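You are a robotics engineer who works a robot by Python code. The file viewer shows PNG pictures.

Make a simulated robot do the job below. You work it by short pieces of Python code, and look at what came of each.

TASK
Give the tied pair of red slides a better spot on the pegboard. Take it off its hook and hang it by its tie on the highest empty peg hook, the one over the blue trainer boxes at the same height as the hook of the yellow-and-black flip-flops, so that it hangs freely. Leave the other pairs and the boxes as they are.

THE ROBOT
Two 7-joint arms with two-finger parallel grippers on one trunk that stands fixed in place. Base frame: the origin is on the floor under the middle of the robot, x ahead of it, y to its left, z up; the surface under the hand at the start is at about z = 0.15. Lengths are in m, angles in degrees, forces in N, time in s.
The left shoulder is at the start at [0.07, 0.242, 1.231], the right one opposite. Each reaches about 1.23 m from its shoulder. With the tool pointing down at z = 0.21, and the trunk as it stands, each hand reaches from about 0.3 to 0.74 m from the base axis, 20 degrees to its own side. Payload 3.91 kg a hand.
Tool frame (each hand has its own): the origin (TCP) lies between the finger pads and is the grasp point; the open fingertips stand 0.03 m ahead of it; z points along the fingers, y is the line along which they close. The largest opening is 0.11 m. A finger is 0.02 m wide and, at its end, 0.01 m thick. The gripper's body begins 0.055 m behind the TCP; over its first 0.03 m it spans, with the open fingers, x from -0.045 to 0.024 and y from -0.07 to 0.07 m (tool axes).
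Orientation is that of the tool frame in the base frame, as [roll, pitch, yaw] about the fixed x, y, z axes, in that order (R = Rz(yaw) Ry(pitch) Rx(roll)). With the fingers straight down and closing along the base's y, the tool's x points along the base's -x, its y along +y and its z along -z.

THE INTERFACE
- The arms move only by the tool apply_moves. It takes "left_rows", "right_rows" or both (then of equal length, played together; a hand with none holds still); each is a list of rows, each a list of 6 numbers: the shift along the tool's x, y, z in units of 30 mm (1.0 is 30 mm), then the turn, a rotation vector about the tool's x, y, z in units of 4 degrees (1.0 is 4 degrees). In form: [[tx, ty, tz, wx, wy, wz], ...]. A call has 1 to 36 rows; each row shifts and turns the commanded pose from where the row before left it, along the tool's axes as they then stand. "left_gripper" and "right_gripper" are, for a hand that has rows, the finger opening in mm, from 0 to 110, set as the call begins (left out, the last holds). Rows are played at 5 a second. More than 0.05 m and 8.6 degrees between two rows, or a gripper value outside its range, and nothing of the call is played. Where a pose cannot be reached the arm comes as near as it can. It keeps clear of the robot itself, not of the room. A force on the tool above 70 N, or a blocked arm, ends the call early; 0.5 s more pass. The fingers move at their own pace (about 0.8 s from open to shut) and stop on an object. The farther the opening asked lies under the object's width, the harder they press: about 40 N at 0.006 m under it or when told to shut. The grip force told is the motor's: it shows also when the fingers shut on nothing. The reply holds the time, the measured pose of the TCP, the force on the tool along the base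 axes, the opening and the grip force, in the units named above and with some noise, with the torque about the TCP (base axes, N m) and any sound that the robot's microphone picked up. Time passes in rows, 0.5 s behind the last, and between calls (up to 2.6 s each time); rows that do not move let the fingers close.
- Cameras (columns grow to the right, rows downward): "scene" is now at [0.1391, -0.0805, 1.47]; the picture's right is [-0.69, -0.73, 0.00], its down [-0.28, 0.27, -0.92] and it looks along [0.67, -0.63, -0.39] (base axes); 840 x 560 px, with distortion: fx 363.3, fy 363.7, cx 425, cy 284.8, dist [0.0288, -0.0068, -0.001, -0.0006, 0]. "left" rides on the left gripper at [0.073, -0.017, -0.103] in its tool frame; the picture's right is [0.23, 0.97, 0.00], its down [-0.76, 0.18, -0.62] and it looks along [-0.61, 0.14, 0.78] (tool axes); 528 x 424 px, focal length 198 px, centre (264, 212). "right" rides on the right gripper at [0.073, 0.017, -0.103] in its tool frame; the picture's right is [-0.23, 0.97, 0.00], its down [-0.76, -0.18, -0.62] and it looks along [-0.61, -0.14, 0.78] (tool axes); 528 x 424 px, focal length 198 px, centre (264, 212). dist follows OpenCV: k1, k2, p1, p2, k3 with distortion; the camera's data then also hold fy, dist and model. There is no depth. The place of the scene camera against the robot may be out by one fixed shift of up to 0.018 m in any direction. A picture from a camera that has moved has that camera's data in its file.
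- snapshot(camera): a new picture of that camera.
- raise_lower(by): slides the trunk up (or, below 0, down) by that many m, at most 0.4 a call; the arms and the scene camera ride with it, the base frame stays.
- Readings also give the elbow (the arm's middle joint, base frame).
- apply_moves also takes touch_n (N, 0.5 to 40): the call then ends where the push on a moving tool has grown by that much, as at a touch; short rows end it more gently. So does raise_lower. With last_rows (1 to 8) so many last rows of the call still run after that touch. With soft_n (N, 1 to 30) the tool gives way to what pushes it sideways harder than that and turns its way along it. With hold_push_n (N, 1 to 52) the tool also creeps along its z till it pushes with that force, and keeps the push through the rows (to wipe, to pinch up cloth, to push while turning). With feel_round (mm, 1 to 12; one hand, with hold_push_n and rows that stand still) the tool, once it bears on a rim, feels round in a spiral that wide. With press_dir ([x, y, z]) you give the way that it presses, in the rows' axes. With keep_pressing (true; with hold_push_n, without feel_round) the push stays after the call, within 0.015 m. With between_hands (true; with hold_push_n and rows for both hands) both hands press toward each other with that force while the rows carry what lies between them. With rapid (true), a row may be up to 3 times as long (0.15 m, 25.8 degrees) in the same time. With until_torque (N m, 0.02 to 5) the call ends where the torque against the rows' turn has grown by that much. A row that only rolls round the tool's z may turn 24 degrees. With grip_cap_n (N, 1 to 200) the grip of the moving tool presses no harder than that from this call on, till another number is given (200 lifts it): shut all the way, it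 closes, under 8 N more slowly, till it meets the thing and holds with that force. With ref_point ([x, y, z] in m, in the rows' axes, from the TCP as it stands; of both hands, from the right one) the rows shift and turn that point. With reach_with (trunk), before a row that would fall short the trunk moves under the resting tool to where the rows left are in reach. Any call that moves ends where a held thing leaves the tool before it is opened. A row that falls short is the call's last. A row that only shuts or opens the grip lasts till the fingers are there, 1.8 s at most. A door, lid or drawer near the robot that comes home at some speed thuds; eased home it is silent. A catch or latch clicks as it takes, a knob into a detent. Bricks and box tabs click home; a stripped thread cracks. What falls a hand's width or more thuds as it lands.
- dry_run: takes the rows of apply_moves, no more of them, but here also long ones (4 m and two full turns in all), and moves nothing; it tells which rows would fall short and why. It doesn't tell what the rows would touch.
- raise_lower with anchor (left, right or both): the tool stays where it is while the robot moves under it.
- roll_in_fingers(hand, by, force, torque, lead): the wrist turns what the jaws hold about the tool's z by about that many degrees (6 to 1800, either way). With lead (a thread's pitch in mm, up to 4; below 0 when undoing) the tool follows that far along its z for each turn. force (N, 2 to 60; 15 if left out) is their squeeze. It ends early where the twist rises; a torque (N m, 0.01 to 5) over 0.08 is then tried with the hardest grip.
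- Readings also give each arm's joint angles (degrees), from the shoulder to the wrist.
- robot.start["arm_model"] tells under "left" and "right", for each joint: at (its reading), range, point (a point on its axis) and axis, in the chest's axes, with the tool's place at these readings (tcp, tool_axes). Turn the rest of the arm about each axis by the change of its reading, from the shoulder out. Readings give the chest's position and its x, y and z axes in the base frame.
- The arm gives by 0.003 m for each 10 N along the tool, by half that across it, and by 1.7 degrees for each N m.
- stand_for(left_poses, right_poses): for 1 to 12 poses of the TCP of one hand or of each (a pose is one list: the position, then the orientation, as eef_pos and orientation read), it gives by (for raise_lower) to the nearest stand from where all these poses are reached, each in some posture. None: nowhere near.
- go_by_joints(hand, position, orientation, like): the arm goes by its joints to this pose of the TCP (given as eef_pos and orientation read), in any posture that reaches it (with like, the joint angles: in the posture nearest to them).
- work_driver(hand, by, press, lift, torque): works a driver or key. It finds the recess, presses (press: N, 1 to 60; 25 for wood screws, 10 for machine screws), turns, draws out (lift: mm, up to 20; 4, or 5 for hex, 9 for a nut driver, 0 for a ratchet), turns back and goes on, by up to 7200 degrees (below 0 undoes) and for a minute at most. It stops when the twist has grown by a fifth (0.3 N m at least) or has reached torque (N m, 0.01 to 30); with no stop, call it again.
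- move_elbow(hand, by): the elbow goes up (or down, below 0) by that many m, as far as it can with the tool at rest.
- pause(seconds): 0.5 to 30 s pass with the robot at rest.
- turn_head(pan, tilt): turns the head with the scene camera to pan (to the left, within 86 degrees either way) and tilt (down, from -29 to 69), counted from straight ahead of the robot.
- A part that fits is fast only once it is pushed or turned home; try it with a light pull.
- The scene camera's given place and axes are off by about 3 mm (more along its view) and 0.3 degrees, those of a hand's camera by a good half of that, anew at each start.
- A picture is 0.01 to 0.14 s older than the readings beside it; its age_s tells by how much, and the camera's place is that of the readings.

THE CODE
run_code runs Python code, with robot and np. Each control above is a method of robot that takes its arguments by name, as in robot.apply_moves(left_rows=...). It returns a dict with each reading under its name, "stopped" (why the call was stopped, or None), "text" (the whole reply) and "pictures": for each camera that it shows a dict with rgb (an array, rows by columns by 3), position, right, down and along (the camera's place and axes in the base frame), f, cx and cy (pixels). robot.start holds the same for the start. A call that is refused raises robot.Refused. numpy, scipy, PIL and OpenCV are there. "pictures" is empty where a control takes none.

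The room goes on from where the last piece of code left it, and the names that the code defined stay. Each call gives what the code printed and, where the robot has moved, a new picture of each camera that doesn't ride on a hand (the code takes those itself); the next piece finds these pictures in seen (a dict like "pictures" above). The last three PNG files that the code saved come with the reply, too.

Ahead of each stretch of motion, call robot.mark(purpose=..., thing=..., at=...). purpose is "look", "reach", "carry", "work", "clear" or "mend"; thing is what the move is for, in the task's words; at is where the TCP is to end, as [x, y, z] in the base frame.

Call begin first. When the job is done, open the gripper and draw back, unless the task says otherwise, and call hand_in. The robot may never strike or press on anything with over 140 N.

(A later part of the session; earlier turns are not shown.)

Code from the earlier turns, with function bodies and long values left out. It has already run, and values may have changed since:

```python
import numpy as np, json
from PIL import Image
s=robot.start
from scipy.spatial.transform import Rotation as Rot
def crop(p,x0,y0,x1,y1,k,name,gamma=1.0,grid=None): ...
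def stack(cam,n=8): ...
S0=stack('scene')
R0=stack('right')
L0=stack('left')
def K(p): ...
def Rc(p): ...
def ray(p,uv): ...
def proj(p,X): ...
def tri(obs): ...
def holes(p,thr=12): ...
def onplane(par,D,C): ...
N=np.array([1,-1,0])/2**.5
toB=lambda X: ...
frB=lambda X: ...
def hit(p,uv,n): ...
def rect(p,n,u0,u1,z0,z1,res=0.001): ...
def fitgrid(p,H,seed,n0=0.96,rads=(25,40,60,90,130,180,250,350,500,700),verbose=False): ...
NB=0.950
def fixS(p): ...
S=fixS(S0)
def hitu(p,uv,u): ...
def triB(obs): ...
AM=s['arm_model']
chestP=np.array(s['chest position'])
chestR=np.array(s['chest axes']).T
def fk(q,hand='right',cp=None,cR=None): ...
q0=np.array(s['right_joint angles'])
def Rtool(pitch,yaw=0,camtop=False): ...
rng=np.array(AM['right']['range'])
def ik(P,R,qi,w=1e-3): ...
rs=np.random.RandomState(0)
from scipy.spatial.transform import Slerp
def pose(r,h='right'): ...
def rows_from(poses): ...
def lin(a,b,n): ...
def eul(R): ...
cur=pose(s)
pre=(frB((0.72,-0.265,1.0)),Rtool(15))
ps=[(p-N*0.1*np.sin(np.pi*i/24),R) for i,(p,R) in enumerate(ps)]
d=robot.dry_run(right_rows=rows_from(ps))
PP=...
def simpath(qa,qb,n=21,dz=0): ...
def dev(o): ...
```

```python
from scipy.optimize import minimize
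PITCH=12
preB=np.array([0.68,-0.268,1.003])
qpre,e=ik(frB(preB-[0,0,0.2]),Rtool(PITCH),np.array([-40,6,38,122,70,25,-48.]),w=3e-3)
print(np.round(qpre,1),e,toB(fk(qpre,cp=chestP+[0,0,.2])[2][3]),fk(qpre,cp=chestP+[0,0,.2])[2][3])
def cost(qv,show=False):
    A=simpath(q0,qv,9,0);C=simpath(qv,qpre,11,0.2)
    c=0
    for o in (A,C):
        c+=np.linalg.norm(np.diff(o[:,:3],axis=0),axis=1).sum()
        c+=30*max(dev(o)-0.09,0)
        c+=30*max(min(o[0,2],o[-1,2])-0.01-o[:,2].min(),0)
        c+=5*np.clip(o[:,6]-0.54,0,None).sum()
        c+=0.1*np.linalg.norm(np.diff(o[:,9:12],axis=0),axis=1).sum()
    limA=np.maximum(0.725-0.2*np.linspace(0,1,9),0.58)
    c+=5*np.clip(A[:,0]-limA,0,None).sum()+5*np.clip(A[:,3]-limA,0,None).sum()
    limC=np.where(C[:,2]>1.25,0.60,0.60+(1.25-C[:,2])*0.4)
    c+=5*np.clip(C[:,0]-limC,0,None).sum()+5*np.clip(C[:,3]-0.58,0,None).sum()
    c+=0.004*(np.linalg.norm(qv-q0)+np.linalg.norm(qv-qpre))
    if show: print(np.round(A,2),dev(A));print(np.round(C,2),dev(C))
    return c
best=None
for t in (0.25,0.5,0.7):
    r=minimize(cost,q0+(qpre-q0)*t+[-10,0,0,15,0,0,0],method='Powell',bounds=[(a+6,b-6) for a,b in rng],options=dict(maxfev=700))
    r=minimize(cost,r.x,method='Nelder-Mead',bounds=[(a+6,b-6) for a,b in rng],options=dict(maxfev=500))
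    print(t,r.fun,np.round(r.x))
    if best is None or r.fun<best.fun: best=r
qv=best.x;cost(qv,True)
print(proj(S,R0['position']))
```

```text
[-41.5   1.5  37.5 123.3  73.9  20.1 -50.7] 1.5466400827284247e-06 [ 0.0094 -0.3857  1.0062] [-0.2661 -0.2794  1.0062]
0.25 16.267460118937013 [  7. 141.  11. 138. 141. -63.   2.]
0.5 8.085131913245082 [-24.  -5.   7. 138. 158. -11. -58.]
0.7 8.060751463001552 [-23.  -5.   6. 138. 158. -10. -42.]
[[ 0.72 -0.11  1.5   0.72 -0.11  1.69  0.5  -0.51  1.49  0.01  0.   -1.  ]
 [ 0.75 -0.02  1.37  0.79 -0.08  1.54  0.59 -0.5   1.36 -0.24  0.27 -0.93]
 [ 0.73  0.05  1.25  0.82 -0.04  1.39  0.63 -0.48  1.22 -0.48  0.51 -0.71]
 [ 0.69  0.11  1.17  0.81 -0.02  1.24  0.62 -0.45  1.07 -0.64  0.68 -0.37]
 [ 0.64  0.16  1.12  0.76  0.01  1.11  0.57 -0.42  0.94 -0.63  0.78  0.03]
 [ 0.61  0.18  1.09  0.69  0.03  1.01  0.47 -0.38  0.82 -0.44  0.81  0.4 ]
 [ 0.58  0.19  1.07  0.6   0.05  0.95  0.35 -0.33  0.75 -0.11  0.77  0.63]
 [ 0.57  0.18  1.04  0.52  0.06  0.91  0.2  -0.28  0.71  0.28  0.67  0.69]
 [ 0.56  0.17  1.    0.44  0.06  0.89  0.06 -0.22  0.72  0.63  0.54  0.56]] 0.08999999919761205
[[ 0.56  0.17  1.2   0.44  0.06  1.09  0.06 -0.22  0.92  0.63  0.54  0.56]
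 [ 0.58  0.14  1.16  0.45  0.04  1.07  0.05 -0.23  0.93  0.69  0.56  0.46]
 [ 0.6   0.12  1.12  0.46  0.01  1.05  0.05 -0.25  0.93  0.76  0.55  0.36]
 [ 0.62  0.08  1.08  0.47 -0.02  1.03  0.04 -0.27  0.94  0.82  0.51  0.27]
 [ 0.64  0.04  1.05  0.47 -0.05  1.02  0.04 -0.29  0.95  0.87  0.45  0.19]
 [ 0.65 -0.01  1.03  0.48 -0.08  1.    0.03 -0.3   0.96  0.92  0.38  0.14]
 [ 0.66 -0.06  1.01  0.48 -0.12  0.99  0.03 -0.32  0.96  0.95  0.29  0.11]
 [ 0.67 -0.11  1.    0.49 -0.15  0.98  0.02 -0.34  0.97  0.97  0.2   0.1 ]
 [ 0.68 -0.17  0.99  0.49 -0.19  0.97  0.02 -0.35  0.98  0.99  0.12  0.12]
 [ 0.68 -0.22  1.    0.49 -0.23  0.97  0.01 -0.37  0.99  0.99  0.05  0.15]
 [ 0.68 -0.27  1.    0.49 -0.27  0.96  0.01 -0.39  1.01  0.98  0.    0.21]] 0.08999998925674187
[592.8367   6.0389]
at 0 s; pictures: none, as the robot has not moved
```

```python
m=AM['right'];AX=np.array(m['axis']);AX/=np.linalg.norm(AX,axis=1,keepdims=True);PT=np.array(m['point']);AT=np.array(m['at'])
def fkv(Q,dz=0):
    n=len(Q);R=np.tile(np.eye(3),(n,1,1));t=np.zeros((n,3));pts=[]
    for i in range(7):
        pts.append(R@PT[i]+t)
        Ri=Rot.from_rotvec(np.outer(np.radians(Q[:,i]-AT[i]),AX[i])).as_matrix()
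        t=t+np.einsum('nij,nj->ni',R,PT[i]-Ri@PT[i]);R=R@Ri
    T=R@np.array(m['tcp'])+t;zt=R@np.array(m['tool_axes'])[2]
    W=lambda X:toB(X@chestR.T+chestP+[0,0,dz])
    return np.c_[W(T),W(pts[5]),W(pts[3]),toB(zt@chestR.T)]
def simpath(qa,qb,n=21,dz=0): return fkv(qa+np.outer(np.linspace(0,1,n),qb-qa),dz)
def cost2(x,show=False):
    V=[q0]+list(x.reshape(-1,7))+[qpre];c=0
    for k in range(len(V)-1):
        o=simpath(V[k],V[k+1],11,0 if k==0 else 0.2)
        c+=np.linalg.norm(np.diff(o[:,:3],axis=0),axis=1).sum()
        c+=30*max(dev(o)-0.12,0)+30*max(min(o[0,2],o[-1,2])-0.015-o[:,2].min(),0)
        c+=5*np.clip(o[:,6]-0.63,0,None).sum()
        c+=0.1*np.linalg.norm(np.diff(o[:,9:12],axis=0),axis=1).sum()
        if k==0:
            dist=np.linalg.norm(o[:,:3]-o[0,:3],axis=1)
            lim=np.maximum(0.725-0.7*dist,0.62)
            c+=10*np.clip(o[:,0]-lim,0,None).sum()
            dist=np.linalg.norm(o[:,3:6]-o[0,3:6],axis=1)
            c+=10*np.clip(o[:,3]-np.maximum(0.725-0.6*dist,0.60),0,None).sum()
        else:
            lim=np.where(o[:,2]>1.2,0.62,0.62+(1.2-o[:,2])*0.35)
            c+=10*np.clip(o[:,0]-lim,0,None).sum()+10*np.clip(o[:,3]-0.60,0,None).sum()
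        c+=0.004*np.linalg.norm(V[k+1]-V[k])
        if show: print(np.round(o,2),dev(o))
    return c
out={}
for nv in (1,2):
    best=None
    for tr in range(6):
        ts=np.sort(rs.uniform(0.05,0.7,nv))
        x0=np.concatenate([q0+(qpre-q0)*t+[0,0,0,15,0,0,0]+rs.normal(0,12,7) for t in ts])
        bd=[(a+5,b-5) for a,b in rng]*nv
        x0=np.clip(x0,*np.array(bd).T)
        r=minimize(lambda y:cost2(y*50),x0/50,method='SLSQP',bounds=np.array(bd)/50,options=dict(maxiter=80))
        print(nv,round(r.fun,3),np.round(r.x*50))
        if best is None or r.fun<best.fun: best=r
    out[nv]=best.x*50;cost2(out[nv],True)
```

```text
1 9.647 [ -2. -16. 142. 139. 143. -92. -18.]
1 9.716 [ -12.   -5.  141.  139.  142. -110.  -16.]
1 16.643 [-19. -10.  -5. 139. 159.  -9. -19.]
1 16.637 [-19. -10.  -5. 139. 159.  -9. -25.]
1 9.647 [ -2. -16. 142. 139. 143. -92. -18.]
1 9.647 [ -2. -16. 142. 139. 143. -92. -17.]
[[ 0.72 -0.11  1.5   0.72 -0.11  1.69  0.5  -0.51  1.49  0.01  0.   -1.  ]
 [ 0.7  -0.07  1.49  0.7  -0.12  1.68  0.57 -0.51  1.39 -0.03  0.25 -0.97]
 [ 0.67 -0.08  1.49  0.69 -0.17  1.65  0.61 -0.49  1.27 -0.1   0.5  -0.86]
 [ 0.65 -0.12  1.48  0.69 -0.25  1.61  0.63 -0.47  1.16 -0.17  0.72 -0.67]
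 [ 0.64 -0.18  1.45  0.68 -0.35  1.53  0.62 -0.43  1.04 -0.2   0.88 -0.43]
 [ 0.62 -0.25  1.39  0.65 -0.43  1.42  0.58 -0.39  0.93 -0.17  0.97 -0.15]
 [ 0.59 -0.31  1.32  0.6  -0.5   1.3   0.52 -0.33  0.83 -0.07  0.99  0.12]
 [ 0.54 -0.36  1.24  0.51 -0.54  1.17  0.43 -0.27  0.75  0.11  0.93  0.35]
 [ 0.46 -0.39  1.16  0.4  -0.55  1.07  0.33 -0.21  0.71  0.33  0.81  0.48]
 [ 0.37 -0.4   1.1   0.26 -0.52  1.    0.21 -0.14  0.69  0.57  0.65  0.51]
 [ 0.27 -0.39  1.07  0.12 -0.47  0.99  0.1  -0.06  0.71  0.78  0.46  0.42]] 0.11999979659993766
[[ 0.27 -0.39  1.27  0.12 -0.47  1.19  0.1  -0.06  0.91  0.78  0.46  0.42]
 [ 0.34 -0.43  1.28  0.19 -0.5   1.19  0.09 -0.1   0.9   0.8   0.39  0.46]
 [ 0.41 -0.46  1.28  0.25 -0.52  1.19  0.08 -0.14  0.91  0.83  0.31  0.47]
 [ 0.48 -0.47  1.27  0.31 -0.52  1.18  0.07 -0.17  0.91  0.86  0.24  0.45]
 [ 0.55 -0.47  1.25  0.38 -0.51  1.17  0.07 -0.21  0.92  0.9   0.18  0.41]
 [ 0.61 -0.46  1.22  0.43 -0.48  1.16  0.06 -0.24  0.93  0.93  0.12  0.36]
 [ 0.66 -0.44  1.19  0.48 -0.45  1.13  0.05 -0.27  0.94  0.95  0.07  0.3 ]
 [ 0.69 -0.4   1.15  0.51 -0.41  1.1   0.04 -0.3   0.95  0.97  0.03  0.25]
 [ 0.71 -0.36  1.1   0.52 -0.36  1.06  0.03 -0.33  0.97  0.98  0.01  0.22]
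 [ 0.7  -0.32  1.05  0.52 -0.31  1.01  0.02 -0.36  0.99  0.98 -0.01  0.21]
 [ 0.68 -0.27  1.    0.49 -0.27  0.96  0.01 -0.39  1.01  0.98  0.    0.21]] 0.20252745140180753
2 3.461 [ 49. 112.  -5. 139. 122. -80.   1. -25.  -3.  -9. 139.  75.  10. -41.]
2 2.443 [   8.   52.   79.  139.  124. -110.   -5.  -41.   -6.   65.  139.  111.  -50.  -30.]
2 3.541 [  8. 142.  21. 139. 128. -92.   7. -58.  39.  10. 139.  96.  -0. -34.]
2 3.47 [ 40. 114.   3. 139. 123. -80.   8. -21. -17. -10. 139.  81.  21. -36.]
2 2.442 [   8.   52.   78.  139.  122. -110.   -6.  -42.   -5.   65.  139.  109.  -52.  -30.]
2 4.299 [ 25.  87.  30. 139. 159. -89.   3. -32.  25. -12. 139. 118.  -1. -38.]
[[ 0.72 -0.11  1.5   0.72 -0.11  1.69  0.5  -0.51  1.49  0.01  0.   -1.  ]
 [ 0.7  -0.08  1.49  0.7  -0.1   1.68  0.54 -0.51  1.44  0.01  0.09 -1.  ]
 [ 0.69 -0.07  1.48  0.68 -0.1   1.67  0.57 -0.51  1.39  0.01  0.18 -0.98]
 [ 0.67 -0.07  1.47  0.66 -0.12  1.65  0.6  -0.5   1.33  0.01  0.28 -0.96]
 [ 0.65 -0.07  1.46  0.65 -0.15  1.64  0.61 -0.49  1.28  0.01  0.39 -0.92]
 [ 0.63 -0.09  1.45  0.63 -0.18  1.62  0.63 -0.48  1.22  0.01  0.49 -0.87]
 [ 0.62 -0.1   1.44  0.61 -0.22  1.59  0.63 -0.47  1.16  0.02  0.59 -0.8 ]
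 [ 0.6  -0.12  1.42  0.6  -0.26  1.56  0.63 -0.46  1.1   0.03  0.69 -0.72]
 [ 0.59 -0.15  1.4   0.58 -0.29  1.52  0.62 -0.44  1.04  0.06  0.77 -0.63]
 [ 0.57 -0.17  1.37  0.56 -0.33  1.47  0.6  -0.42  0.98  0.09  0.84 -0.54]
 [ 0.56 -0.19  1.34  0.53 -0.36  1.42  0.57 -0.4   0.93  0.15  0.89 -0.44]] 0.06400692888488606
[[ 0.56 -0.19  1.54  0.53 -0.36  1.62  0.57 -0.4   1.13  0.15  0.89 -0.44]
 [ 0.58 -0.17  1.51  0.56 -0.35  1.58  0.53 -0.39  1.08  0.08  0.93 -0.37]
 [ 0.59 -0.16  1.47  0.58 -0.34  1.53  0.49 -0.39  1.04  0.05  0.96 -0.29]
 [ 0.6  -0.15  1.44  0.6  -0.34  1.48  0.43 -0.39  1.01  0.04  0.98 -0.2 ]
 [ 0.61 -0.15  1.4   0.6  -0.34  1.42  0.37 -0.39  0.98  0.07  0.99 -0.13]
 [ 0.62 -0.15  1.36  0.59 -0.34  1.37  0.3  -0.39  0.96  0.13  0.99 -0.06]
 [ 0.62 -0.16  1.32  0.58 -0.34  1.32  0.23 -0.38  0.96  0.21  0.98 -0.01]
 [ 0.61 -0.17  1.27  0.56 -0.35  1.27  0.16 -0.38  0.96  0.31  0.95  0.02]
 [ 0.61 -0.18  1.23  0.53 -0.36  1.22  0.09 -0.38  0.97  0.42  0.91  0.03]
 [ 0.59 -0.21  1.19  0.49 -0.37  1.19  0.03 -0.37  0.99  0.54  0.84  0.01]
 [ 0.57 -0.23  1.15  0.44 -0.38  1.15 -0.04 -0.36  1.02  0.65  0.76 -0.03]] 0.0819325136000338
[[ 0.57 -0.23  1.15  0.44 -0.38  1.15 -0.04 -0.36  1.02  0.65  0.76 -0.03]
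 [ 0.59 -0.24  1.13  0.45 -0.37  1.14 -0.03 -0.36  1.01  0.73  0.69 -0.02]
 [ 0.61 -0.24  1.11  0.46 -0.36  1.12 -0.03 -0.36  1.01  0.79  0.61 -0.01]
 [ 0.63 -0.25  1.1   0.47 -0.35  1.1  -0.02 -0.37  1.01  0.85  0.53 -0.  ]
 [ 0.65 -0.26  1.08  0.48 -0.34  1.08 -0.02 -0.37  1.01  0.9   0.44  0.01]
 [ 0.66 -0.26  1.06  0.48 -0.33  1.06 -0.01 -0.37  1.01  0.93  0.36  0.02]
 [ 0.67 -0.27  1.05  0.49 -0.32  1.04 -0.01 -0.38  1.01  0.96  0.28  0.05]
 [ 0.68 -0.27  1.04  0.49 -0.31  1.02 -0.   -0.38  1.01  0.98  0.2   0.08]
 [ 0.68 -0.27  1.02  0.49 -0.29  1.    0.   -0.38  1.01  0.99  0.13  0.11]
 [ 0.68 -0.27  1.01  0.49 -0.28  0.98  0.   -0.38  1.01  0.99  0.06  0.16]
 [ 0.68 -0.27  1.    0.49 -0.27  0.96  0.01 -0.39  1.01  0.98  0.    0.21]] 0.022596677803005883
at 0 s; pictures: none, as the robot has not moved
```

```python
def jac(q):
    R=np.eye(3);t=np.zeros(3);P_=[];A_=[]
    Rs=Rot.from_rotvec(AX*np.radians(q-AT)[:,None]).as_matrix()
    for i in range(7):
        P_.append(R@PT[i]+t);A_.append(R@AX[i]);t=t+R@(PT[i]-Rs[i]@PT[i]);R=R@Rs[i]
    T=R@np.array(m['tcp'])+t
    A_=np.array(A_);P_=np.array(P_)
    return np.r_[np.cross(A_,T-P_).T,A_.T]
def anch(q,dz,n=6):
    q=q.copy()
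    for i in range(n): q=q+np.degrees(np.linalg.pinv(jac(q))@np.r_[0,0,-dz/n,0,0,0])
    return q
cands=[]
for qi in ([-41,1.5,37,123,74,20,-50],[-33,-6,46,123,55,9,-35],[-48,12,31,123,85,33,-55]):
    q,e=ik(frB(preB-[0,0,0.2]),Rtool(PITCH),np.array(qi,float),w=3e-3);cands.append(q);print(np.round(q),fk(q,cp=chestP+[0,0,.2])[2][3])
def segcost(qa,qb,k,show=False):
    c=0
    o=simpath(qa,qb,11,0 if k==0 else 0.2)
    c+=np.linalg.norm(np.diff(o[:,:3],axis=0),axis=1).sum()
    c+=30*max(dev(o)-0.13,0)+30*max(min(o[0,2],o[-1,2])-0.015-o[:,2].min(),0)
    c+=5*np.clip(o[:,6]-0.63,0,None).sum()
    c+=5*np.clip(1.0-o[:,8],0,None)[o[:,6]>0.3].sum()
    c+=0.1*np.linalg.norm(np.diff(o[:,9:12],axis=0),axis=1).sum()
    if k==0:
        dist=np.linalg.norm(o[:,:3]-o[0,:3],axis=1)
        c+=10*np.clip(o[:,0]-np.maximum(0.725-0.6*dist,0.62),0,None).sum()
        dist=np.linalg.norm(o[:,3:6]-o[0,3:6],axis=1)
        c+=10*np.clip(o[:,3]-np.maximum(0.725-0.6*dist,0.60),0,None).sum()
    else:
        lim=np.where(o[:,2]>1.2,0.63,0.63+(1.2-o[:,2])*0.3)
        c+=10*np.clip(o[:,0]-lim,0,None).sum()+10*np.clip(o[:,3]-0.60,0,None).sum()
    c+=0.004*np.linalg.norm(qb-qa)
    if show: print(np.round(qa),np.round(qb));print(np.round(o,2),dev(o))
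    return c
def cost3(x,qp,show=False):
    q2=anch(x,0.2)
    return segcost(q0,x,0,show)+segcost(q2,qp,1,show)+0.1*(np.clip(q2-(rng[:,1]-4),0,None).sum()+np.clip(rng[:,0]+4-q2,0,None).sum())
best=None
for ci,qp in enumerate(cands):
    for tr in range(5):
        bd=[(a+5,b-5) for a,b in rng]
        x0=np.clip(np.array([8,60,65,135,124,-100,-5.])+rs.normal(0,15,7)*(tr>0),*np.array(bd).T)
        r=minimize(lambda y:cost3(y*50,qp),x0/50,method='SLSQP',bounds=np.array(bd)/50,options=dict(maxiter=60))
        print(ci,round(r.fun,3),np.round(r.x*50))
        if best is None or r.fun<best[0]: best=(r.fun,r.x*50,qp)
cost3(best[1],best[2],True)
```

```text
[-41.   1.  38. 123.  74.  20. -51.] [-0.2657 -0.2785  1.0058]
[-36.  -6.  43. 123.  54.  11. -35.] [-0.2228 -0.2163  0.9746]
[-48.  12.  31. 123.  85.  33. -56.] [-0.3021 -0.3698  1.0566]
0 7.148 [ -50.   57.  122.  139.  138. -110.   -5.]
0 7.151 [ -51.   57.  124.  139.  138. -110.   -7.]
0 7.148 [ -50.   57.  122.  139.  138. -110.   -5.]
0 7.149 [ -50.   57.  122.  139.  137. -110.   -5.]
0 7.15 [ -50.   56.  123.  139.  136. -110.   -5.]
1 6.713 [ -47.   55.  122.  139.  143. -107.    2.]
1 6.748 [ -48.   55.  123.  139.  144. -107.    2.]
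1 6.712 [ -47.   54.  122.  139.  143. -106.    3.]
1 6.712 [ -47.   54.  122.  139.  143. -106.    4.]
1 6.712 [ -47.   54.  122.  139.  143. -106.    3.]
2 8.191 [ -48.   66.  112.  139.  132. -110.   -7.]
2 8.191 [ -48.   66.  112.  139.  132. -110.   -5.]
2 6.638 [ 35.  97.   7. 139. 135. -75.  -0.]
2 8.191 [ -48.   66.  112.  139.  132. -110.   -9.]
2 8.191 [ -49.   66.  112.  139.  132. -110.   -7.]
[  24.  118.    9.  107.  127. -112.   20.] [ 35.  97.   7. 139. 135. -75.  -0.]
[[ 0.72 -0.11  1.5   0.72 -0.11  1.69  0.5  -0.51  1.49  0.01  0.   -1.  ]
 [ 0.71 -0.09  1.48  0.71 -0.1   1.67  0.51 -0.51  1.47  0.01  0.07 -1.  ]
 [ 0.7  -0.07  1.46  0.7  -0.09  1.65  0.52 -0.52  1.45  0.    0.13 -0.99]
 [ 0.68 -0.05  1.45  0.68 -0.09  1.63  0.53 -0.52  1.43 -0.01  0.19 -0.98]
 [ 0.66 -0.03  1.43  0.66 -0.08  1.62  0.54 -0.52  1.41 -0.02  0.26 -0.97]
 [ 0.64 -0.01  1.42  0.65 -0.07  1.6   0.55 -0.52  1.4  -0.04  0.32 -0.95]
 [ 0.61  0.    1.4   0.63 -0.07  1.58  0.56 -0.52  1.38 -0.07  0.37 -0.93]
 [ 0.59  0.02  1.39  0.61 -0.06  1.56  0.57 -0.52  1.36 -0.1   0.43 -0.9 ]
 [ 0.56  0.03  1.38  0.59 -0.06  1.55  0.57 -0.52  1.34 -0.13  0.48 -0.87]
 [ 0.53  0.04  1.37  0.57 -0.06  1.53  0.58 -0.51  1.33 -0.17  0.52 -0.83]
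 [ 0.5   0.05  1.36  0.54 -0.05  1.51  0.59 -0.51  1.31 -0.22  0.56 -0.8 ]] 0.03194404970981435
[ -53.   27.  103.  151.   91. -111.   25.] [-48.  12.  31. 123.  85.  33. -56.]
[[ 0.51 -0.34  1.33  0.44 -0.37  1.5   0.15 -0.58  1.16  0.38  0.14 -0.92]
 [ 0.55 -0.32  1.31  0.47 -0.38  1.47  0.14 -0.58  1.15  0.44  0.33 -0.83]
 [ 0.59 -0.3   1.29  0.5  -0.39  1.43  0.13 -0.57  1.14  0.51  0.49 -0.71]
 [ 0.63 -0.28  1.27  0.52 -0.39  1.38  0.12 -0.56  1.12  0.58  0.6  -0.56]
 [ 0.66 -0.27  1.25  0.54 -0.39  1.32  0.11 -0.55  1.11  0.65  0.65 -0.39]
 [ 0.69 -0.26  1.22  0.55 -0.38  1.27  0.1  -0.54  1.1   0.73  0.64 -0.23]
 [ 0.71 -0.26  1.19  0.55 -0.37  1.2   0.09 -0.53  1.09  0.81  0.58 -0.09]
 [ 0.72 -0.26  1.15  0.55 -0.35  1.14  0.08 -0.51  1.08  0.88  0.48  0.03]
 [ 0.72 -0.27  1.1   0.54 -0.33  1.08  0.07 -0.5   1.07  0.93  0.34  0.12]
 [ 0.71 -0.27  1.05  0.52 -0.3   1.02  0.06 -0.49  1.06  0.97  0.17  0.18]
 [ 0.68 -0.27  1.    0.49 -0.27  0.96  0.05 -0.48  1.06  0.98  0.    0.21]] 0.11743783719588591
at 0 s; pictures: none, as the robot has not moved
```

```python
def track(q,poses,dz,sub=3):
    q=np.array(q,float);out=[]
    for P,R in poses:
        for k in range(sub):
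            p,Rq,_=fk(q,cp=chestP+[0,0,dz])
            e=np.r_[chestR.T@(P-p),chestR.T@Rot.from_matrix(R@Rq.T).as_rotvec()]/(sub-k)
            J=jac(q);q=q+np.degrees(J.T@np.linalg.solve(J@J.T+1e-5*np.eye(6),e))
        out.append(np.r_[q,fkv(q[None],dz)[0][:9]])
    return np.array(out)
for qa in ([0,65,55,135,124,-100,-5],[-10,65,55,135,124,-95,0],[-20,62,50,135,120,-85,0],[-20,55,45,136,125,-75,0]):
    qa=np.array(qa,float)
    o=simpath(q0,qa,6);print(qa);print(np.round(o,2),dev(o))
    qb=anch(qa,0.2,40);print('after raise',np.round(qb),np.round(fkv(qb[None],0.2),2))
    p,R,_=fk(qb,cp=chestP+[0,0,.2])
    print(np.round(track(qb,lin((p,R),(frB(preB),Rtool(PITCH)),20),0.2)[3::4],2))
```

```text
[   0.   65.   55.  135.  124. -100.   -5.]
[[ 0.72 -0.11  1.5   0.72 -0.11  1.69  0.5  -0.51  1.49  0.01  0.   -1.  ]
 [ 0.7  -0.06  1.45  0.71 -0.08  1.64  0.57 -0.5   1.41 -0.03  0.12 -0.99]
 [ 0.68 -0.03  1.41  0.69 -0.09  1.6   0.61 -0.49  1.32 -0.08  0.26 -0.96]
 [ 0.65 -0.03  1.38  0.68 -0.11  1.55  0.63 -0.48  1.22 -0.13  0.41 -0.9 ]
 [ 0.62 -0.04  1.35  0.66 -0.15  1.5   0.62 -0.47  1.13 -0.17  0.56 -0.81]
 [ 0.6  -0.06  1.32  0.63 -0.19  1.45  0.59 -0.46  1.03 -0.17  0.7  -0.69]] 0.052103756887876516
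after raise [ -12.   41.   53.  142.  106. -106.  -21.] [[ 0.59 -0.06  1.32  0.63 -0.19  1.45  0.45 -0.43  1.05 -0.17  0.7  -0.69]]
[[-16.29  22.96  61.09 144.82  89.01 -99.64 -32.45   0.61  -0.1    1.25   0.58  -0.25   1.36   0.31  -0.38   0.96]
 [-16.72   4.64  66.13 144.38  76.92 -87.11 -45.98   0.63  -0.14   1.19   0.53  -0.29   1.26   0.18  -0.28   0.91]
 [-12.74 -10.99  70.63 140.21  72.51 -70.86 -59.35   0.65  -0.18   1.13   0.5   -0.3    1.16   0.1   -0.15   0.9 ]
 [ -5.81 -21.16  75.89 132.89  76.98 -53.43 -73.13   0.66  -0.23   1.07   0.48  -0.29   1.06   0.08  -0.04   0.91]
 [  3.46 -25.58  82.5  123.33  92.06 -38.66 -91.63   0.68  -0.27   1.     0.49  -0.27   0.96   0.1    0.04   0.93]]
[-10.  65.  55. 135. 124. -95.   0.]
[[ 0.72 -0.11  1.5   0.72 -0.11  1.69  0.5  -0.51  1.49  0.01  0.   -1.  ]
 [ 0.71 -0.05  1.44  0.72 -0.07  1.63  0.57 -0.5   1.41 -0.05  0.12 -0.99]
 [ 0.69 -0.02  1.39  0.71 -0.07  1.57  0.61 -0.49  1.32 -0.12  0.25 -0.96]
 [ 0.66 -0.01  1.34  0.7  -0.09  1.52  0.63 -0.48  1.22 -0.19  0.4  -0.9 ]
 [ 0.63 -0.02  1.31  0.68 -0.12  1.46  0.61 -0.48  1.12 -0.24  0.54 -0.8 ]
 [ 0.6  -0.04  1.27  0.65 -0.17  1.4   0.57 -0.49  1.03 -0.25  0.68 -0.69]] 0.058566714054732016
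after raise [-21.  45.  48. 139. 105. -96. -16.] [[ 0.6  -0.04  1.27  0.65 -0.17  1.4   0.43 -0.48  1.08 -0.25  0.68 -0.69]]
[[-26.22  27.78  55.49 142.84  88.49 -89.26 -24.9    0.62  -0.09   1.22   0.6   -0.24   1.33   0.29  -0.45   1.  ]
 [-27.28   9.94  58.9  143.16  75.73 -76.3  -36.34   0.63  -0.13   1.17   0.54  -0.28   1.25   0.15  -0.37   0.95]
 [-24.13  -6.08  61.36 139.68  70.35 -59.49 -49.32   0.65  -0.18   1.11   0.5   -0.29   1.15   0.06  -0.25   0.93]
 [-18.29 -17.06  64.45 132.79  75.78 -40.65 -65.21   0.66  -0.22   1.06   0.49  -0.29   1.06   0.03  -0.14   0.93]
 [ -7.89 -23.15  71.12 123.33  99.03 -27.3  -93.68   0.68  -0.27   1.     0.49  -0.27   0.96   0.05  -0.04   0.92]]
[-20.  62.  50. 135. 120. -85.   0.]
[[ 0.72 -0.11  1.5   0.72 -0.11  1.69  0.5  -0.51  1.49  0.01  0.   -1.  ]
 [ 0.72 -0.04  1.42  0.74 -0.06  1.61  0.58 -0.49  1.4  -0.07  0.12 -0.99]
 [ 0.71 -0.    1.34  0.74 -0.05  1.52  0.62 -0.48  1.3  -0.17  0.26 -0.95]
 [ 0.68  0.02  1.28  0.73 -0.06  1.44  0.62 -0.48  1.2  -0.27  0.41 -0.87]
 [ 0.65  0.01  1.23  0.71 -0.09  1.37  0.59 -0.49  1.1  -0.32  0.57 -0.76]
 [ 0.62 -0.01  1.19  0.68 -0.14  1.31  0.53 -0.51  1.01 -0.32  0.71 -0.62]] 0.06540945316698715
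after raise [-29.  48.  38. 134. 104. -82. -17.] [[ 0.62 -0.01  1.19  0.68 -0.14  1.31  0.41 -0.52  1.12 -0.32  0.71 -0.62]]
[[ -36.04   32.58   46.25  138.41   87.85  -72.76  -21.61    0.63   -0.06    1.15    0.62   -0.21    1.26    0.27   -0.51    1.06]
 [ -38.     16.45   49.18  139.63   75.12  -59.8   -29.08    0.64   -0.11    1.12    0.56   -0.26    1.2     0.14   -0.46    1.01]
 [ -35.96    1.49   50.47  137.28   68.51  -43.48  -39.25    0.66   -0.16    1.08    0.51   -0.28    1.12    0.04   -0.36    0.98]
 [ -32.54   -8.34   50.93  131.6    73.14  -22.83  -54.04    0.67   -0.22    1.04    0.49   -0.28    1.04   -0.01   -0.28    0.96]
 [ -16.88  -19.57   62.1   123.33  109.44  -17.84 -100.07    0.68   -0.27    1.      0.49   -0.27    0.96    0.02   -0.11    0.93]]
[-20.  55.  45. 136. 125. -75.   0.]
[[ 0.72 -0.11  1.5   0.72 -0.11  1.69  0.5  -0.51  1.49  0.01  0.   -1.  ]
 [ 0.73 -0.03  1.4   0.75 -0.06  1.59  0.58 -0.49  1.39 -0.11  0.16 -0.98]
 [ 0.71  0.01  1.32  0.75 -0.05  1.49  0.62 -0.48  1.28 -0.25  0.33 -0.91]
 [ 0.67  0.04  1.25  0.74 -0.06  1.4   0.62 -0.48  1.16 -0.37  0.51 -0.77]
 [ 0.64  0.04  1.2   0.72 -0.09  1.32  0.58 -0.49  1.04 -0.44  0.68 -0.59]
 [ 0.6   0.02  1.17  0.68 -0.14  1.24  0.49 -0.5   0.95 -0.41  0.83 -0.38]] 0.07165207200361585
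after raise [-29.  42.  33. 132. 113. -76. -19.] [[ 0.6   0.02  1.17  0.68 -0.14  1.24  0.38 -0.5   1.07 -0.41  0.83 -0.38]]
[[-36.69  29.31  42.56 135.82  97.98 -66.36 -24.14   0.62  -0.04   1.14   0.62  -0.21   1.21   0.24  -0.5    1.05]
 [-39.47  15.26  46.63 137.39  85.34 -54.5  -30.97   0.63  -0.1    1.1    0.56  -0.26   1.17   0.12  -0.46   1.02]
 [-37.64   1.6   48.64 135.82  77.12 -40.21 -40.61   0.65  -0.15   1.07   0.51  -0.28   1.11   0.03  -0.37   0.99]
 [-33.18  -8.38  50.21 131.03  79.33 -22.34 -56.39   0.66  -0.21   1.04   0.49  -0.28   1.04  -0.01  -0.28   0.97]
 [-16.06 -19.97  62.93 123.33 108.05 -18.72 -99.05   0.68  -0.27   1.     0.49  -0.27   0.96   0.02  -0.1    0.93]]
at 0 s; pictures: none, as the robot has not moved
```

```python
def show(r):
    global last
    last=r
    p,R=pose(r)
    print('stopped',r['stopped'],'t',r['t'],'B',toB(p),'z',toB(R[:,2]),'y',toB(R[:,1]),'F',toB(r['right_contact_force']),'T',toB(r['right_wrist_torque']),'w',r['right_grip_width'],r['right_finger_force'])
    print(' q',r['right_joint angles'],'elbow',toB(r['right_elbow']),'chest',r['chest position'],'left',toB(r['left_eef_pos']))
    for k in r:
        if k not in s and k!='pictures': print(k,r[k])
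fl=lambda v:[float(x) for x in v]
qa=np.array([5,65,60,133,124,-104,-2.])
o=simpath(q0,qa,9);print(np.round(o,2),dev(o))
qb=anch(qa,0.2,40);print('after raise',np.round(qb),np.round(fkv(qb[None],0.2),2))
assert o[:,0].max()<0.725 and o[:,3].max()<0.725 and qb[3]<143
p,R,_=fk(qa)
robot.mark(purpose='reach',thing='tied pair of red slides',at=fl(p))
r=robot.go_by_joints(hand='right',position=fl(p),orientation=eul(R),like=fl(qa));show(r)
```

```text
[[ 0.72 -0.11  1.5   0.72 -0.11  1.69  0.5  -0.51  1.49  0.01  0.   -1.  ]
 [ 0.71 -0.08  1.48  0.71 -0.09  1.67  0.54 -0.51  1.44 -0.    0.08 -1.  ]
 [ 0.69 -0.06  1.46  0.7  -0.09  1.65  0.57 -0.5   1.39 -0.02  0.17 -0.98]
 [ 0.68 -0.05  1.45  0.68 -0.1   1.63  0.6  -0.5   1.33 -0.03  0.27 -0.96]
 [ 0.66 -0.05  1.43  0.67 -0.12  1.61  0.62 -0.49  1.27 -0.05  0.37 -0.93]
 [ 0.64 -0.05  1.42  0.66 -0.14  1.58  0.63 -0.48  1.21 -0.07  0.48 -0.88]
 [ 0.63 -0.07  1.4   0.64 -0.17  1.55  0.63 -0.47  1.15 -0.08  0.57 -0.81]
 [ 0.61 -0.08  1.38  0.63 -0.21  1.52  0.62 -0.46  1.09 -0.08  0.67 -0.74]
 [ 0.6  -0.1   1.36  0.61 -0.24  1.49  0.6  -0.45  1.03 -0.07  0.75 -0.66]] 0.054647979112754416
after raise [  -5.   39.   61.  142.  109. -112.  -17.] [[ 0.6  -0.1   1.36  0.61 -0.24  1.49  0.47 -0.39  1.03 -0.07  0.75 -0.66]]
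stopped None t 3.6 B [ 0.6003 -0.1006  1.3633] z [-0.0717  0.7483 -0.6595] y [-0.9928 -0.1174 -0.0253] F [ 0.2121  0.495  -0.4   ] T [ 0.0283 -0.0566  0.02  ] w 0.1102 0.1
 q [59.9, 136.7, -41.4, 133.4, 160.7, -59.3, -55.1] elbow [ 0.2754 -0.6151  1.4441] chest [0.0055, -0.0035, 1.2297] left [0.4719 0.4347 1.5336]
at 4 s; pictures: scene
```

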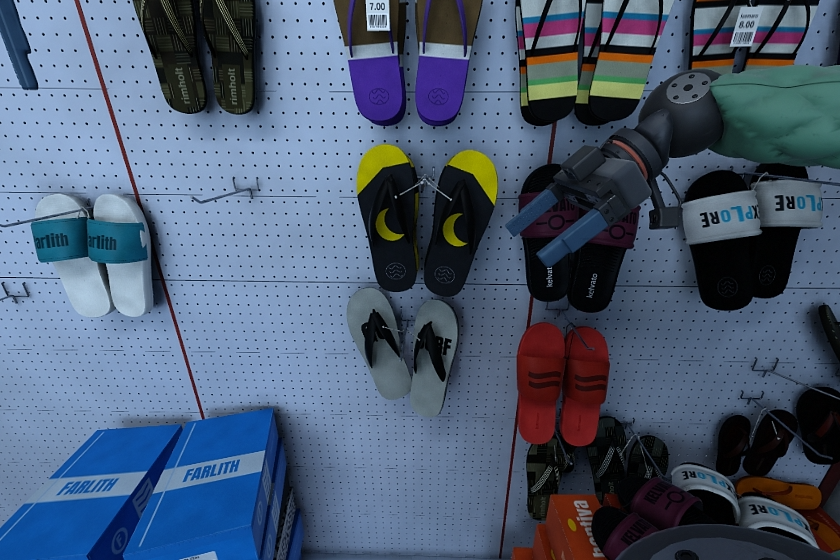

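```python
print(r['text'])
S1=fixS(stack('scene'));R1=stack('right')
a=rect(S,0.87,-1.0,0.3,0.7,1.7,0.0016);b=rect(S1,0.87,-1.0,0.3,0.7,1.7,0.0016)
im=np.concatenate([a,b],1);im2=np.concatenate([np.clip(np.abs(a-b)*4,0,255),(a+b)/2],1)
Image.fromarray((np.clip(np.concatenate([im,im2],0)/255,0,1)**0.7*255).astype(np.uint8)).save('a.png')
crop(S1,490,60,740,290,4,'b.png',0.6,20)
crop(R1,0,0,528,424,2,'c.png',0.8,40)
```

```text
t: 3.6
left_eef_pos: [0.641, -0.0263, 1.5336]
left_orientation: [180.0, 0.0, 180.0]
left_contact_force: [0.4, 0.2, 0.1]
left_wrist_torque: [0.0, 0.01, -0.03]
left_grip_width: 0.1102
left_finger_force: 0.0
left_joint angles: [119.8, 21.4, -73.7, 88.8, -60.0, 115.2, -101.6]
left_elbow: [0.5124, 0.4065, 1.4979]
right_eef_pos: [0.3534, -0.4956, 1.3633]
right_orientation: [-177.8, 48.7, -126.6]
right_contact_force: [0.5, 0.2, -0.4]
right_wrist_torque: [-0.02, -0.06, 0.02]
right_grip_width: 0.1102
right_finger_force: 0.1
right_joint angles: [59.9, 136.7, -41.4, 133.4, 160.7, -59.3, -55.1]
right_elbow: [-0.2402, -0.6297, 1.4441]
trunk travel left (down, up): [-0.676, 0.264]
chest position: [0.0055, -0.0035, 1.2297]
chest axes: [[1.0, -0.0001, -0.0047], [0.0001, 1.0, 0.0031], [0.0047, -0.0031, 1.0]]
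head pan, tilt: [-43.4, 22.4]
at 4 s; pictures: a.png, b.png, c.png
```

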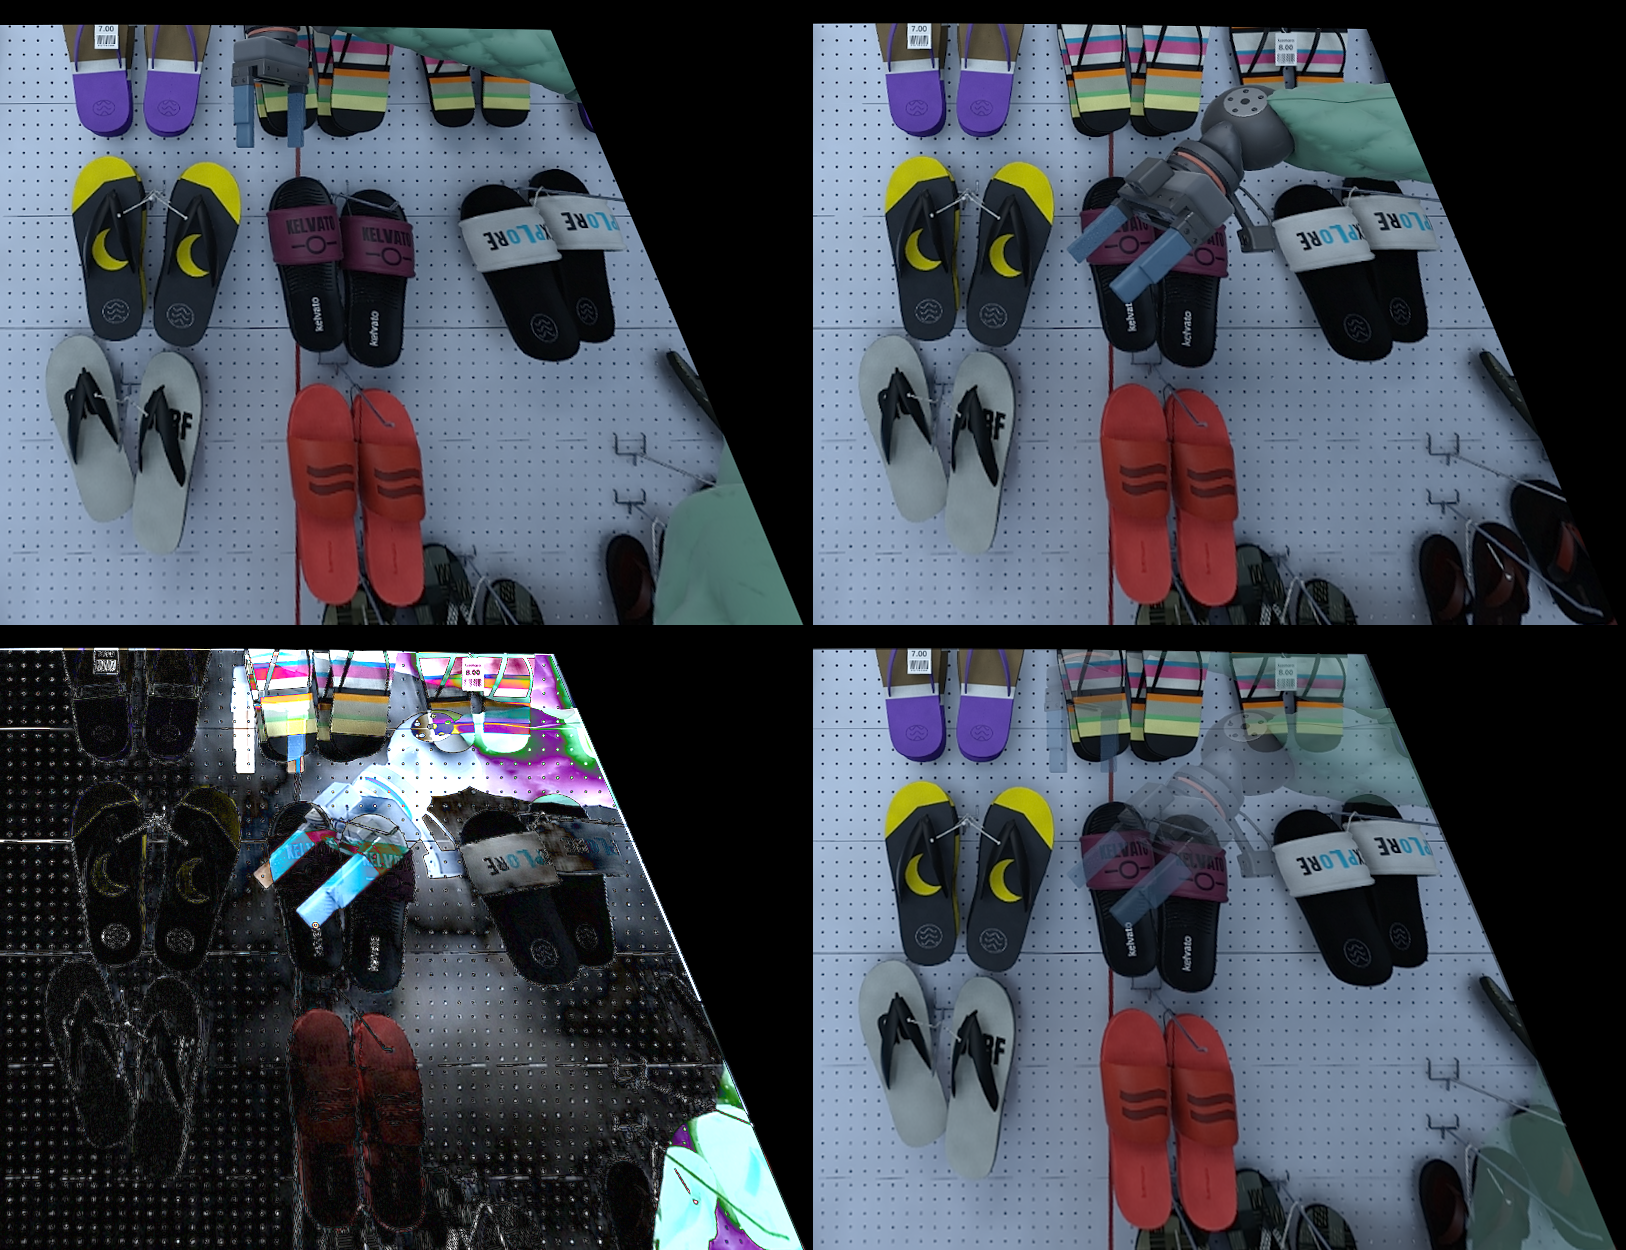

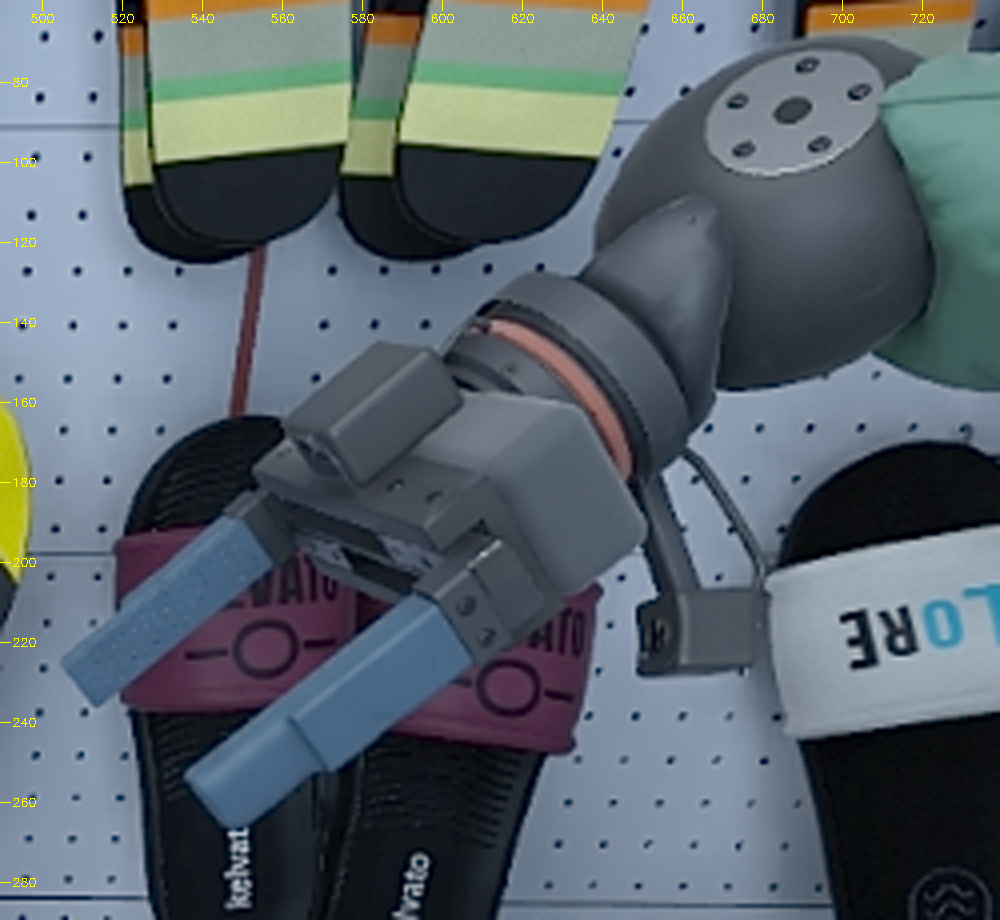

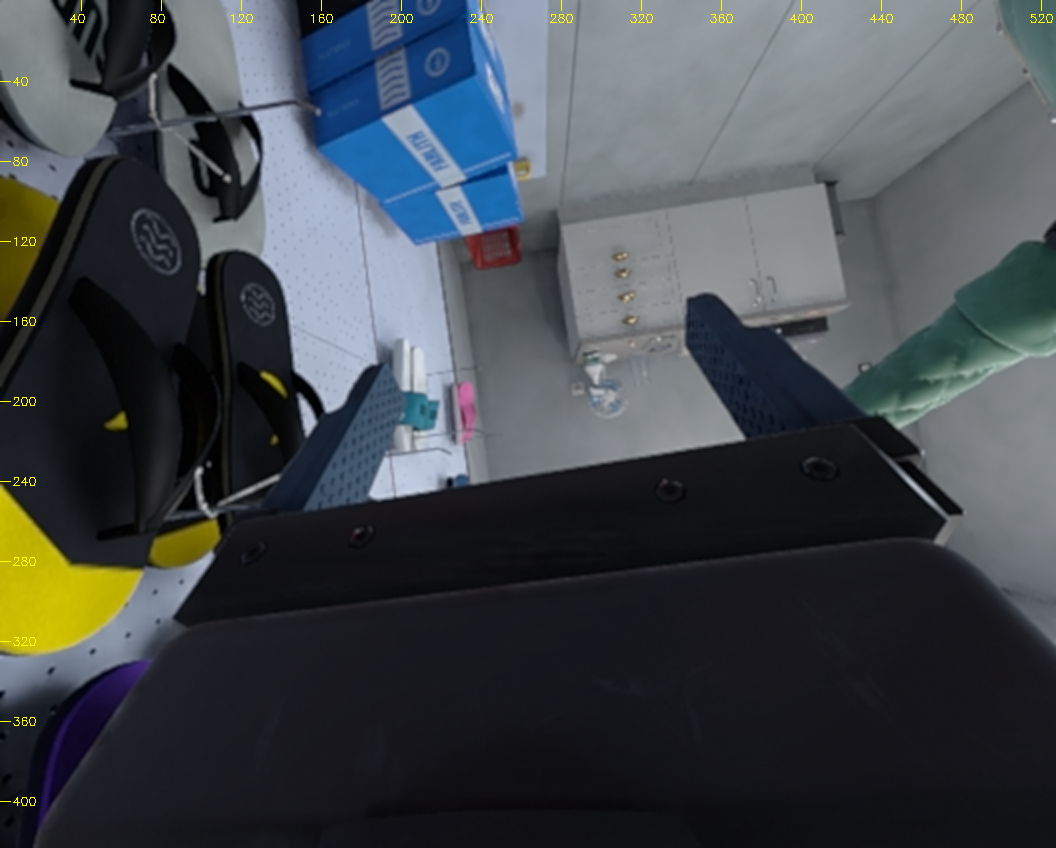

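```python
q1=np.array(last['right_joint angles'])
o=simpath(q0,q1,6);print(np.round(o,2),dev(o))
pA,RA,_=fk(qa)
sol=[]
for i in range(70):
    q,e=ik(pA,RA,rs.uniform(rng[:,0],rng[:,1]))
    if e<1e-3:
        o=simpath(q0,q)
        sol.append(np.r_[q,o[-1,6:9],dev(o),o[:,2].min()-o[-1,2],np.linalg.norm(q-q0),np.linalg.norm(q-qa)])
sol=np.array(sol);sol=sol[np.argsort(sol[:,-1])]
print(np.round(sol[:28],2))
print(ik(pA,RA,q0))
```

```text
[[ 0.72 -0.11  1.5   0.72 -0.11  1.69  0.5  -0.51  1.49  0.01  0.   -1.  ]
 [ 0.69 -0.1   1.47  0.7  -0.12  1.66  0.46 -0.53  1.5  -0.02  0.12 -0.99]
 [ 0.66 -0.09  1.44  0.68 -0.14  1.63  0.42 -0.55  1.5  -0.06  0.27 -0.96]
 [ 0.64 -0.09  1.42  0.66 -0.17  1.59  0.37 -0.57  1.49 -0.09  0.42 -0.9 ]
 [ 0.61 -0.1   1.39  0.63 -0.21  1.54  0.32 -0.6   1.47 -0.1   0.59 -0.8 ]
 [ 0.59 -0.1   1.37  0.61 -0.25  1.49  0.28 -0.62  1.44 -0.07  0.75 -0.66]] 0.01255599742494014
[[  -6.86   67.34   68.02  133.    125.29  -99.31   -5.31    0.58   -0.49    1.05    0.07    0.     92.62   15.66]
 [  -7.49   67.44   68.46  133.    125.36  -99.08   -5.47    0.58   -0.49    1.05    0.07    0.     93.13   16.48]
 [  19.33   60.51   51.46  133.    122.55 -111.1     2.88    0.64   -0.39    1.01    0.04    0.     78.95   19.36]
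 [  19.59   60.4    51.32  133.    122.53 -111.25    2.98    0.64   -0.39    1.01    0.04    0.     78.91   19.72]
 [  25.71   57.74   48.26  133.    122.01 -114.98    5.55    0.65   -0.36    1.      0.03    0.     78.82   28.3 ]
 [  25.73   57.73   48.25  133.    122.01 -114.99    5.55    0.65   -0.36    1.      0.03    0.     78.83   28.32]
 [  25.74   57.73   48.25  133.    122.01 -115.      5.56    0.65   -0.36    1.      0.03    0.     78.83   28.34]
 [  25.74   57.73   48.25  133.    122.01 -115.      5.56    0.65   -0.36    1.      0.03    0.     78.83   28.34]
 [  25.74   57.73   48.25  133.    122.01 -115.      5.56    0.65   -0.36    1.      0.03    0.     78.83   28.34]
 [  71.24  127.47  -44.44  133.    149.75  -64.02  -42.31    0.34   -0.64    1.35    0.01    0.    111.74  151.94]
 [  59.85  135.57  -41.78  133.    159.67  -58.94  -54.49    0.29   -0.62    1.44    0.01    0.    119.12  156.22]
 [  55.93  138.8   -41.42  133.    164.    -57.49  -59.68    0.27   -0.61    1.47    0.02    0.    123.53  159.43]
 [ 132.17  110.76  -81.71  133.    130.34  -86.6   -15.15    0.5    -0.57    1.13    0.09    0.    150.08  197.14]
 [ 140.43  110.49  -87.89  133.    129.19  -89.    -13.14    0.52   -0.56    1.11    0.1    -0.    159.01  206.54]
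 [  46.86  147.    -41.76  133.02   -4.29   55.42  106.5     0.23   -0.56    1.55    0.16    0.    239.25  269.22]
 [  46.86  147.    -41.76  133.02   -4.29   55.42  106.5     0.23   -0.56    1.55    0.16    0.    239.25  269.22]
 [  46.86  147.    -41.76  133.02   -4.29   55.42  106.5     0.23   -0.56    1.55    0.16    0.    239.25  269.22]
 [  46.86  147.    -41.76  133.02   -4.29   55.42  106.5     0.23   -0.56    1.55    0.16    0.    239.25  269.22]
 [  46.86  147.    -41.76  133.02   -4.29   55.42  106.5     0.23   -0.56    1.55    0.16    0.    239.25  269.22]
 [  46.86  147.    -41.76  133.02   -4.29   55.42  106.5     0.23   -0.56    1.55    0.16    0.    239.25  269.22]
 [  46.86  147.    -41.76  133.02   -4.29   55.42  106.5     0.23   -0.56    1.55    0.16    0.    239.25  269.22]
 [  46.86  147.    -41.76  133.02   -4.29   55.42  106.5     0.23   -0.56    1.55    0.16    0.    239.25  269.22]
 [  46.86  147.    -41.76  133.02   -4.29   55.42  106.5     0.23   -0.56    1.55    0.16    0.    239.25  269.22]
 [  46.86  147.    -41.76  133.02   -4.29   55.42  106.5     0.23   -0.56    1.55    0.16    0.    239.25  269.22]
 [  46.86  147.    -41.76  133.02   -4.29   55.42  106.5     0.23   -0.56    1.55    0.16    0.    239.26  269.22]
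 [  46.87  146.99  -41.75  133.02   -4.31   55.42  106.52    0.23   -0.56    1.55    0.16    0.    239.27  269.23]
 [ 148.54  -13.32   93.98  133.01   56.93  108.18   22.04    0.36    0.14    1.69    0.64   -0.14  306.84  279.27]
 [ 142.24  -13.49   89.25  133.01   57.83  113.72   18.26    0.39    0.17    1.65    0.62   -0.12  306.94  279.36]]
(array([  23.0385,   58.9637,   49.547 ,  133.0011,  122.2254, -113.2926,    4.3836]), np.float64(5.526028307270409e-07))
at 4 s; pictures: none, as the robot has not moved
```

```python
p0_,R0_,_=fk(q0)
print(np.round(track(q0,lin((p0_,R0_),(pA,RA),20),0)[3::4],2))
print(np.round(track(q0,[(pA,RA)]*10,0,sub=1)[::2],2))
crop(S0,670,140,840,260,6,'a.png',0.6,10)
h=hit(S,(734,169),NB);print(h)
for u in (h[1],h[1]+0.025,h[1]-0.025):
    print(hitu(S,(760,174),u),hitu(S,(839,183.5),u))
# probe: present branch, via source to target
cur=pose(last)
way=[cur,(frB((0.68,-0.268,0.98)),Rtool(PITCH)),(frB((0.84,-0.268,1.035)),Rtool(PITCH)),(frB((0.69,-0.268,1.05)),Rtool(PITCH)),(frB((0.66,-0.12,0.97)),Rtool(PITCH)),(frB((0.66,0.12,1.1)),Rtool(PITCH)),(frB((0.68,0.438,1.33)),Rtool(PITCH)),(frB((0.84,0.438,1.32)),Rtool(PITCH))]
ps=[cur]
for a,b in zip(way[:-1],way[1:]): ps+=lin(a,b,4)
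print(robot.dry_run(right_rows=rows_from(ps))['text'])
```

```text
[[  34.74  109.      5.83  113.18  125.02 -108.87   17.63    0.7    -0.11    1.47    0.69   -0.14    1.66    0.53   -0.53    1.4 ]
 [  59.64  100.51  -12.04  119.09  123.37 -106.65   13.98    0.67   -0.1     1.45    0.66   -0.17    1.62    0.56   -0.54    1.31]
 [  73.26  108.5   -29.92  124.4   128.5   -91.63   -0.23    0.65   -0.1     1.42    0.64   -0.2     1.58    0.49   -0.59    1.31]
 [  82.48  114.01  -42.26  129.05  133.84  -80.54  -14.34    0.62   -0.1     1.39    0.62   -0.22    1.54    0.44   -0.61    1.28]
 [  90.56  118.23  -53.35  133.    139.75  -72.63  -29.25    0.6    -0.1     1.36    0.61   -0.24    1.49    0.41   -0.63    1.25]]
[[ 68.72  76.43   3.03 140.38 116.89 -91.98   6.43   0.49   0.01   1.47   0.46  -0.14   1.58   0.68  -0.4    1.22]
 [-47.75  66.47  98.59 134.33 127.17 -85.43 -15.16   0.6   -0.11   1.35   0.6   -0.26   1.47   0.48  -0.58   1.11]
 [-47.94  69.24  98.37 133.   130.36 -86.56 -15.17   0.6   -0.1    1.36   0.61  -0.24   1.49   0.5   -0.57   1.13]
 [-47.94  69.24  98.37 133.   130.36 -86.56 -15.17   0.6   -0.1    1.36   0.61  -0.24   1.49   0.5   -0.57   1.13]
 [-47.94  69.24  98.37 133.   130.36 -86.56 -15.17   0.6   -0.1    1.36   0.61  -0.24   1.49   0.5   -0.57   1.13]]
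[ 0.95   -0.5661  1.3994]
[ 0.885  -0.5661  1.3962] [ 0.7423 -0.5661  1.3968]
[ 0.8546 -0.5411  1.3992] [ 0.7178 -0.5411  1.3998]
[ 0.9154 -0.5911  1.3931] [ 0.7667 -0.5911  1.3937]
right hand would fall short: row 2, 3, 4, 5, 6, 7, 12, 13, 14, 15, 16, 17, 18, 19, 20, 21, 22, 23, 24, 25, 26, 27, 28 (row 2: joint 4 at its end (1 is at the shoulder); short by 0.102 m and 26.0 degrees; another posture of the arm reaches the last pose; with reach_with the robot looks for a place from which the rows are in reach)
at 4 s; pictures: scene, a.png
```

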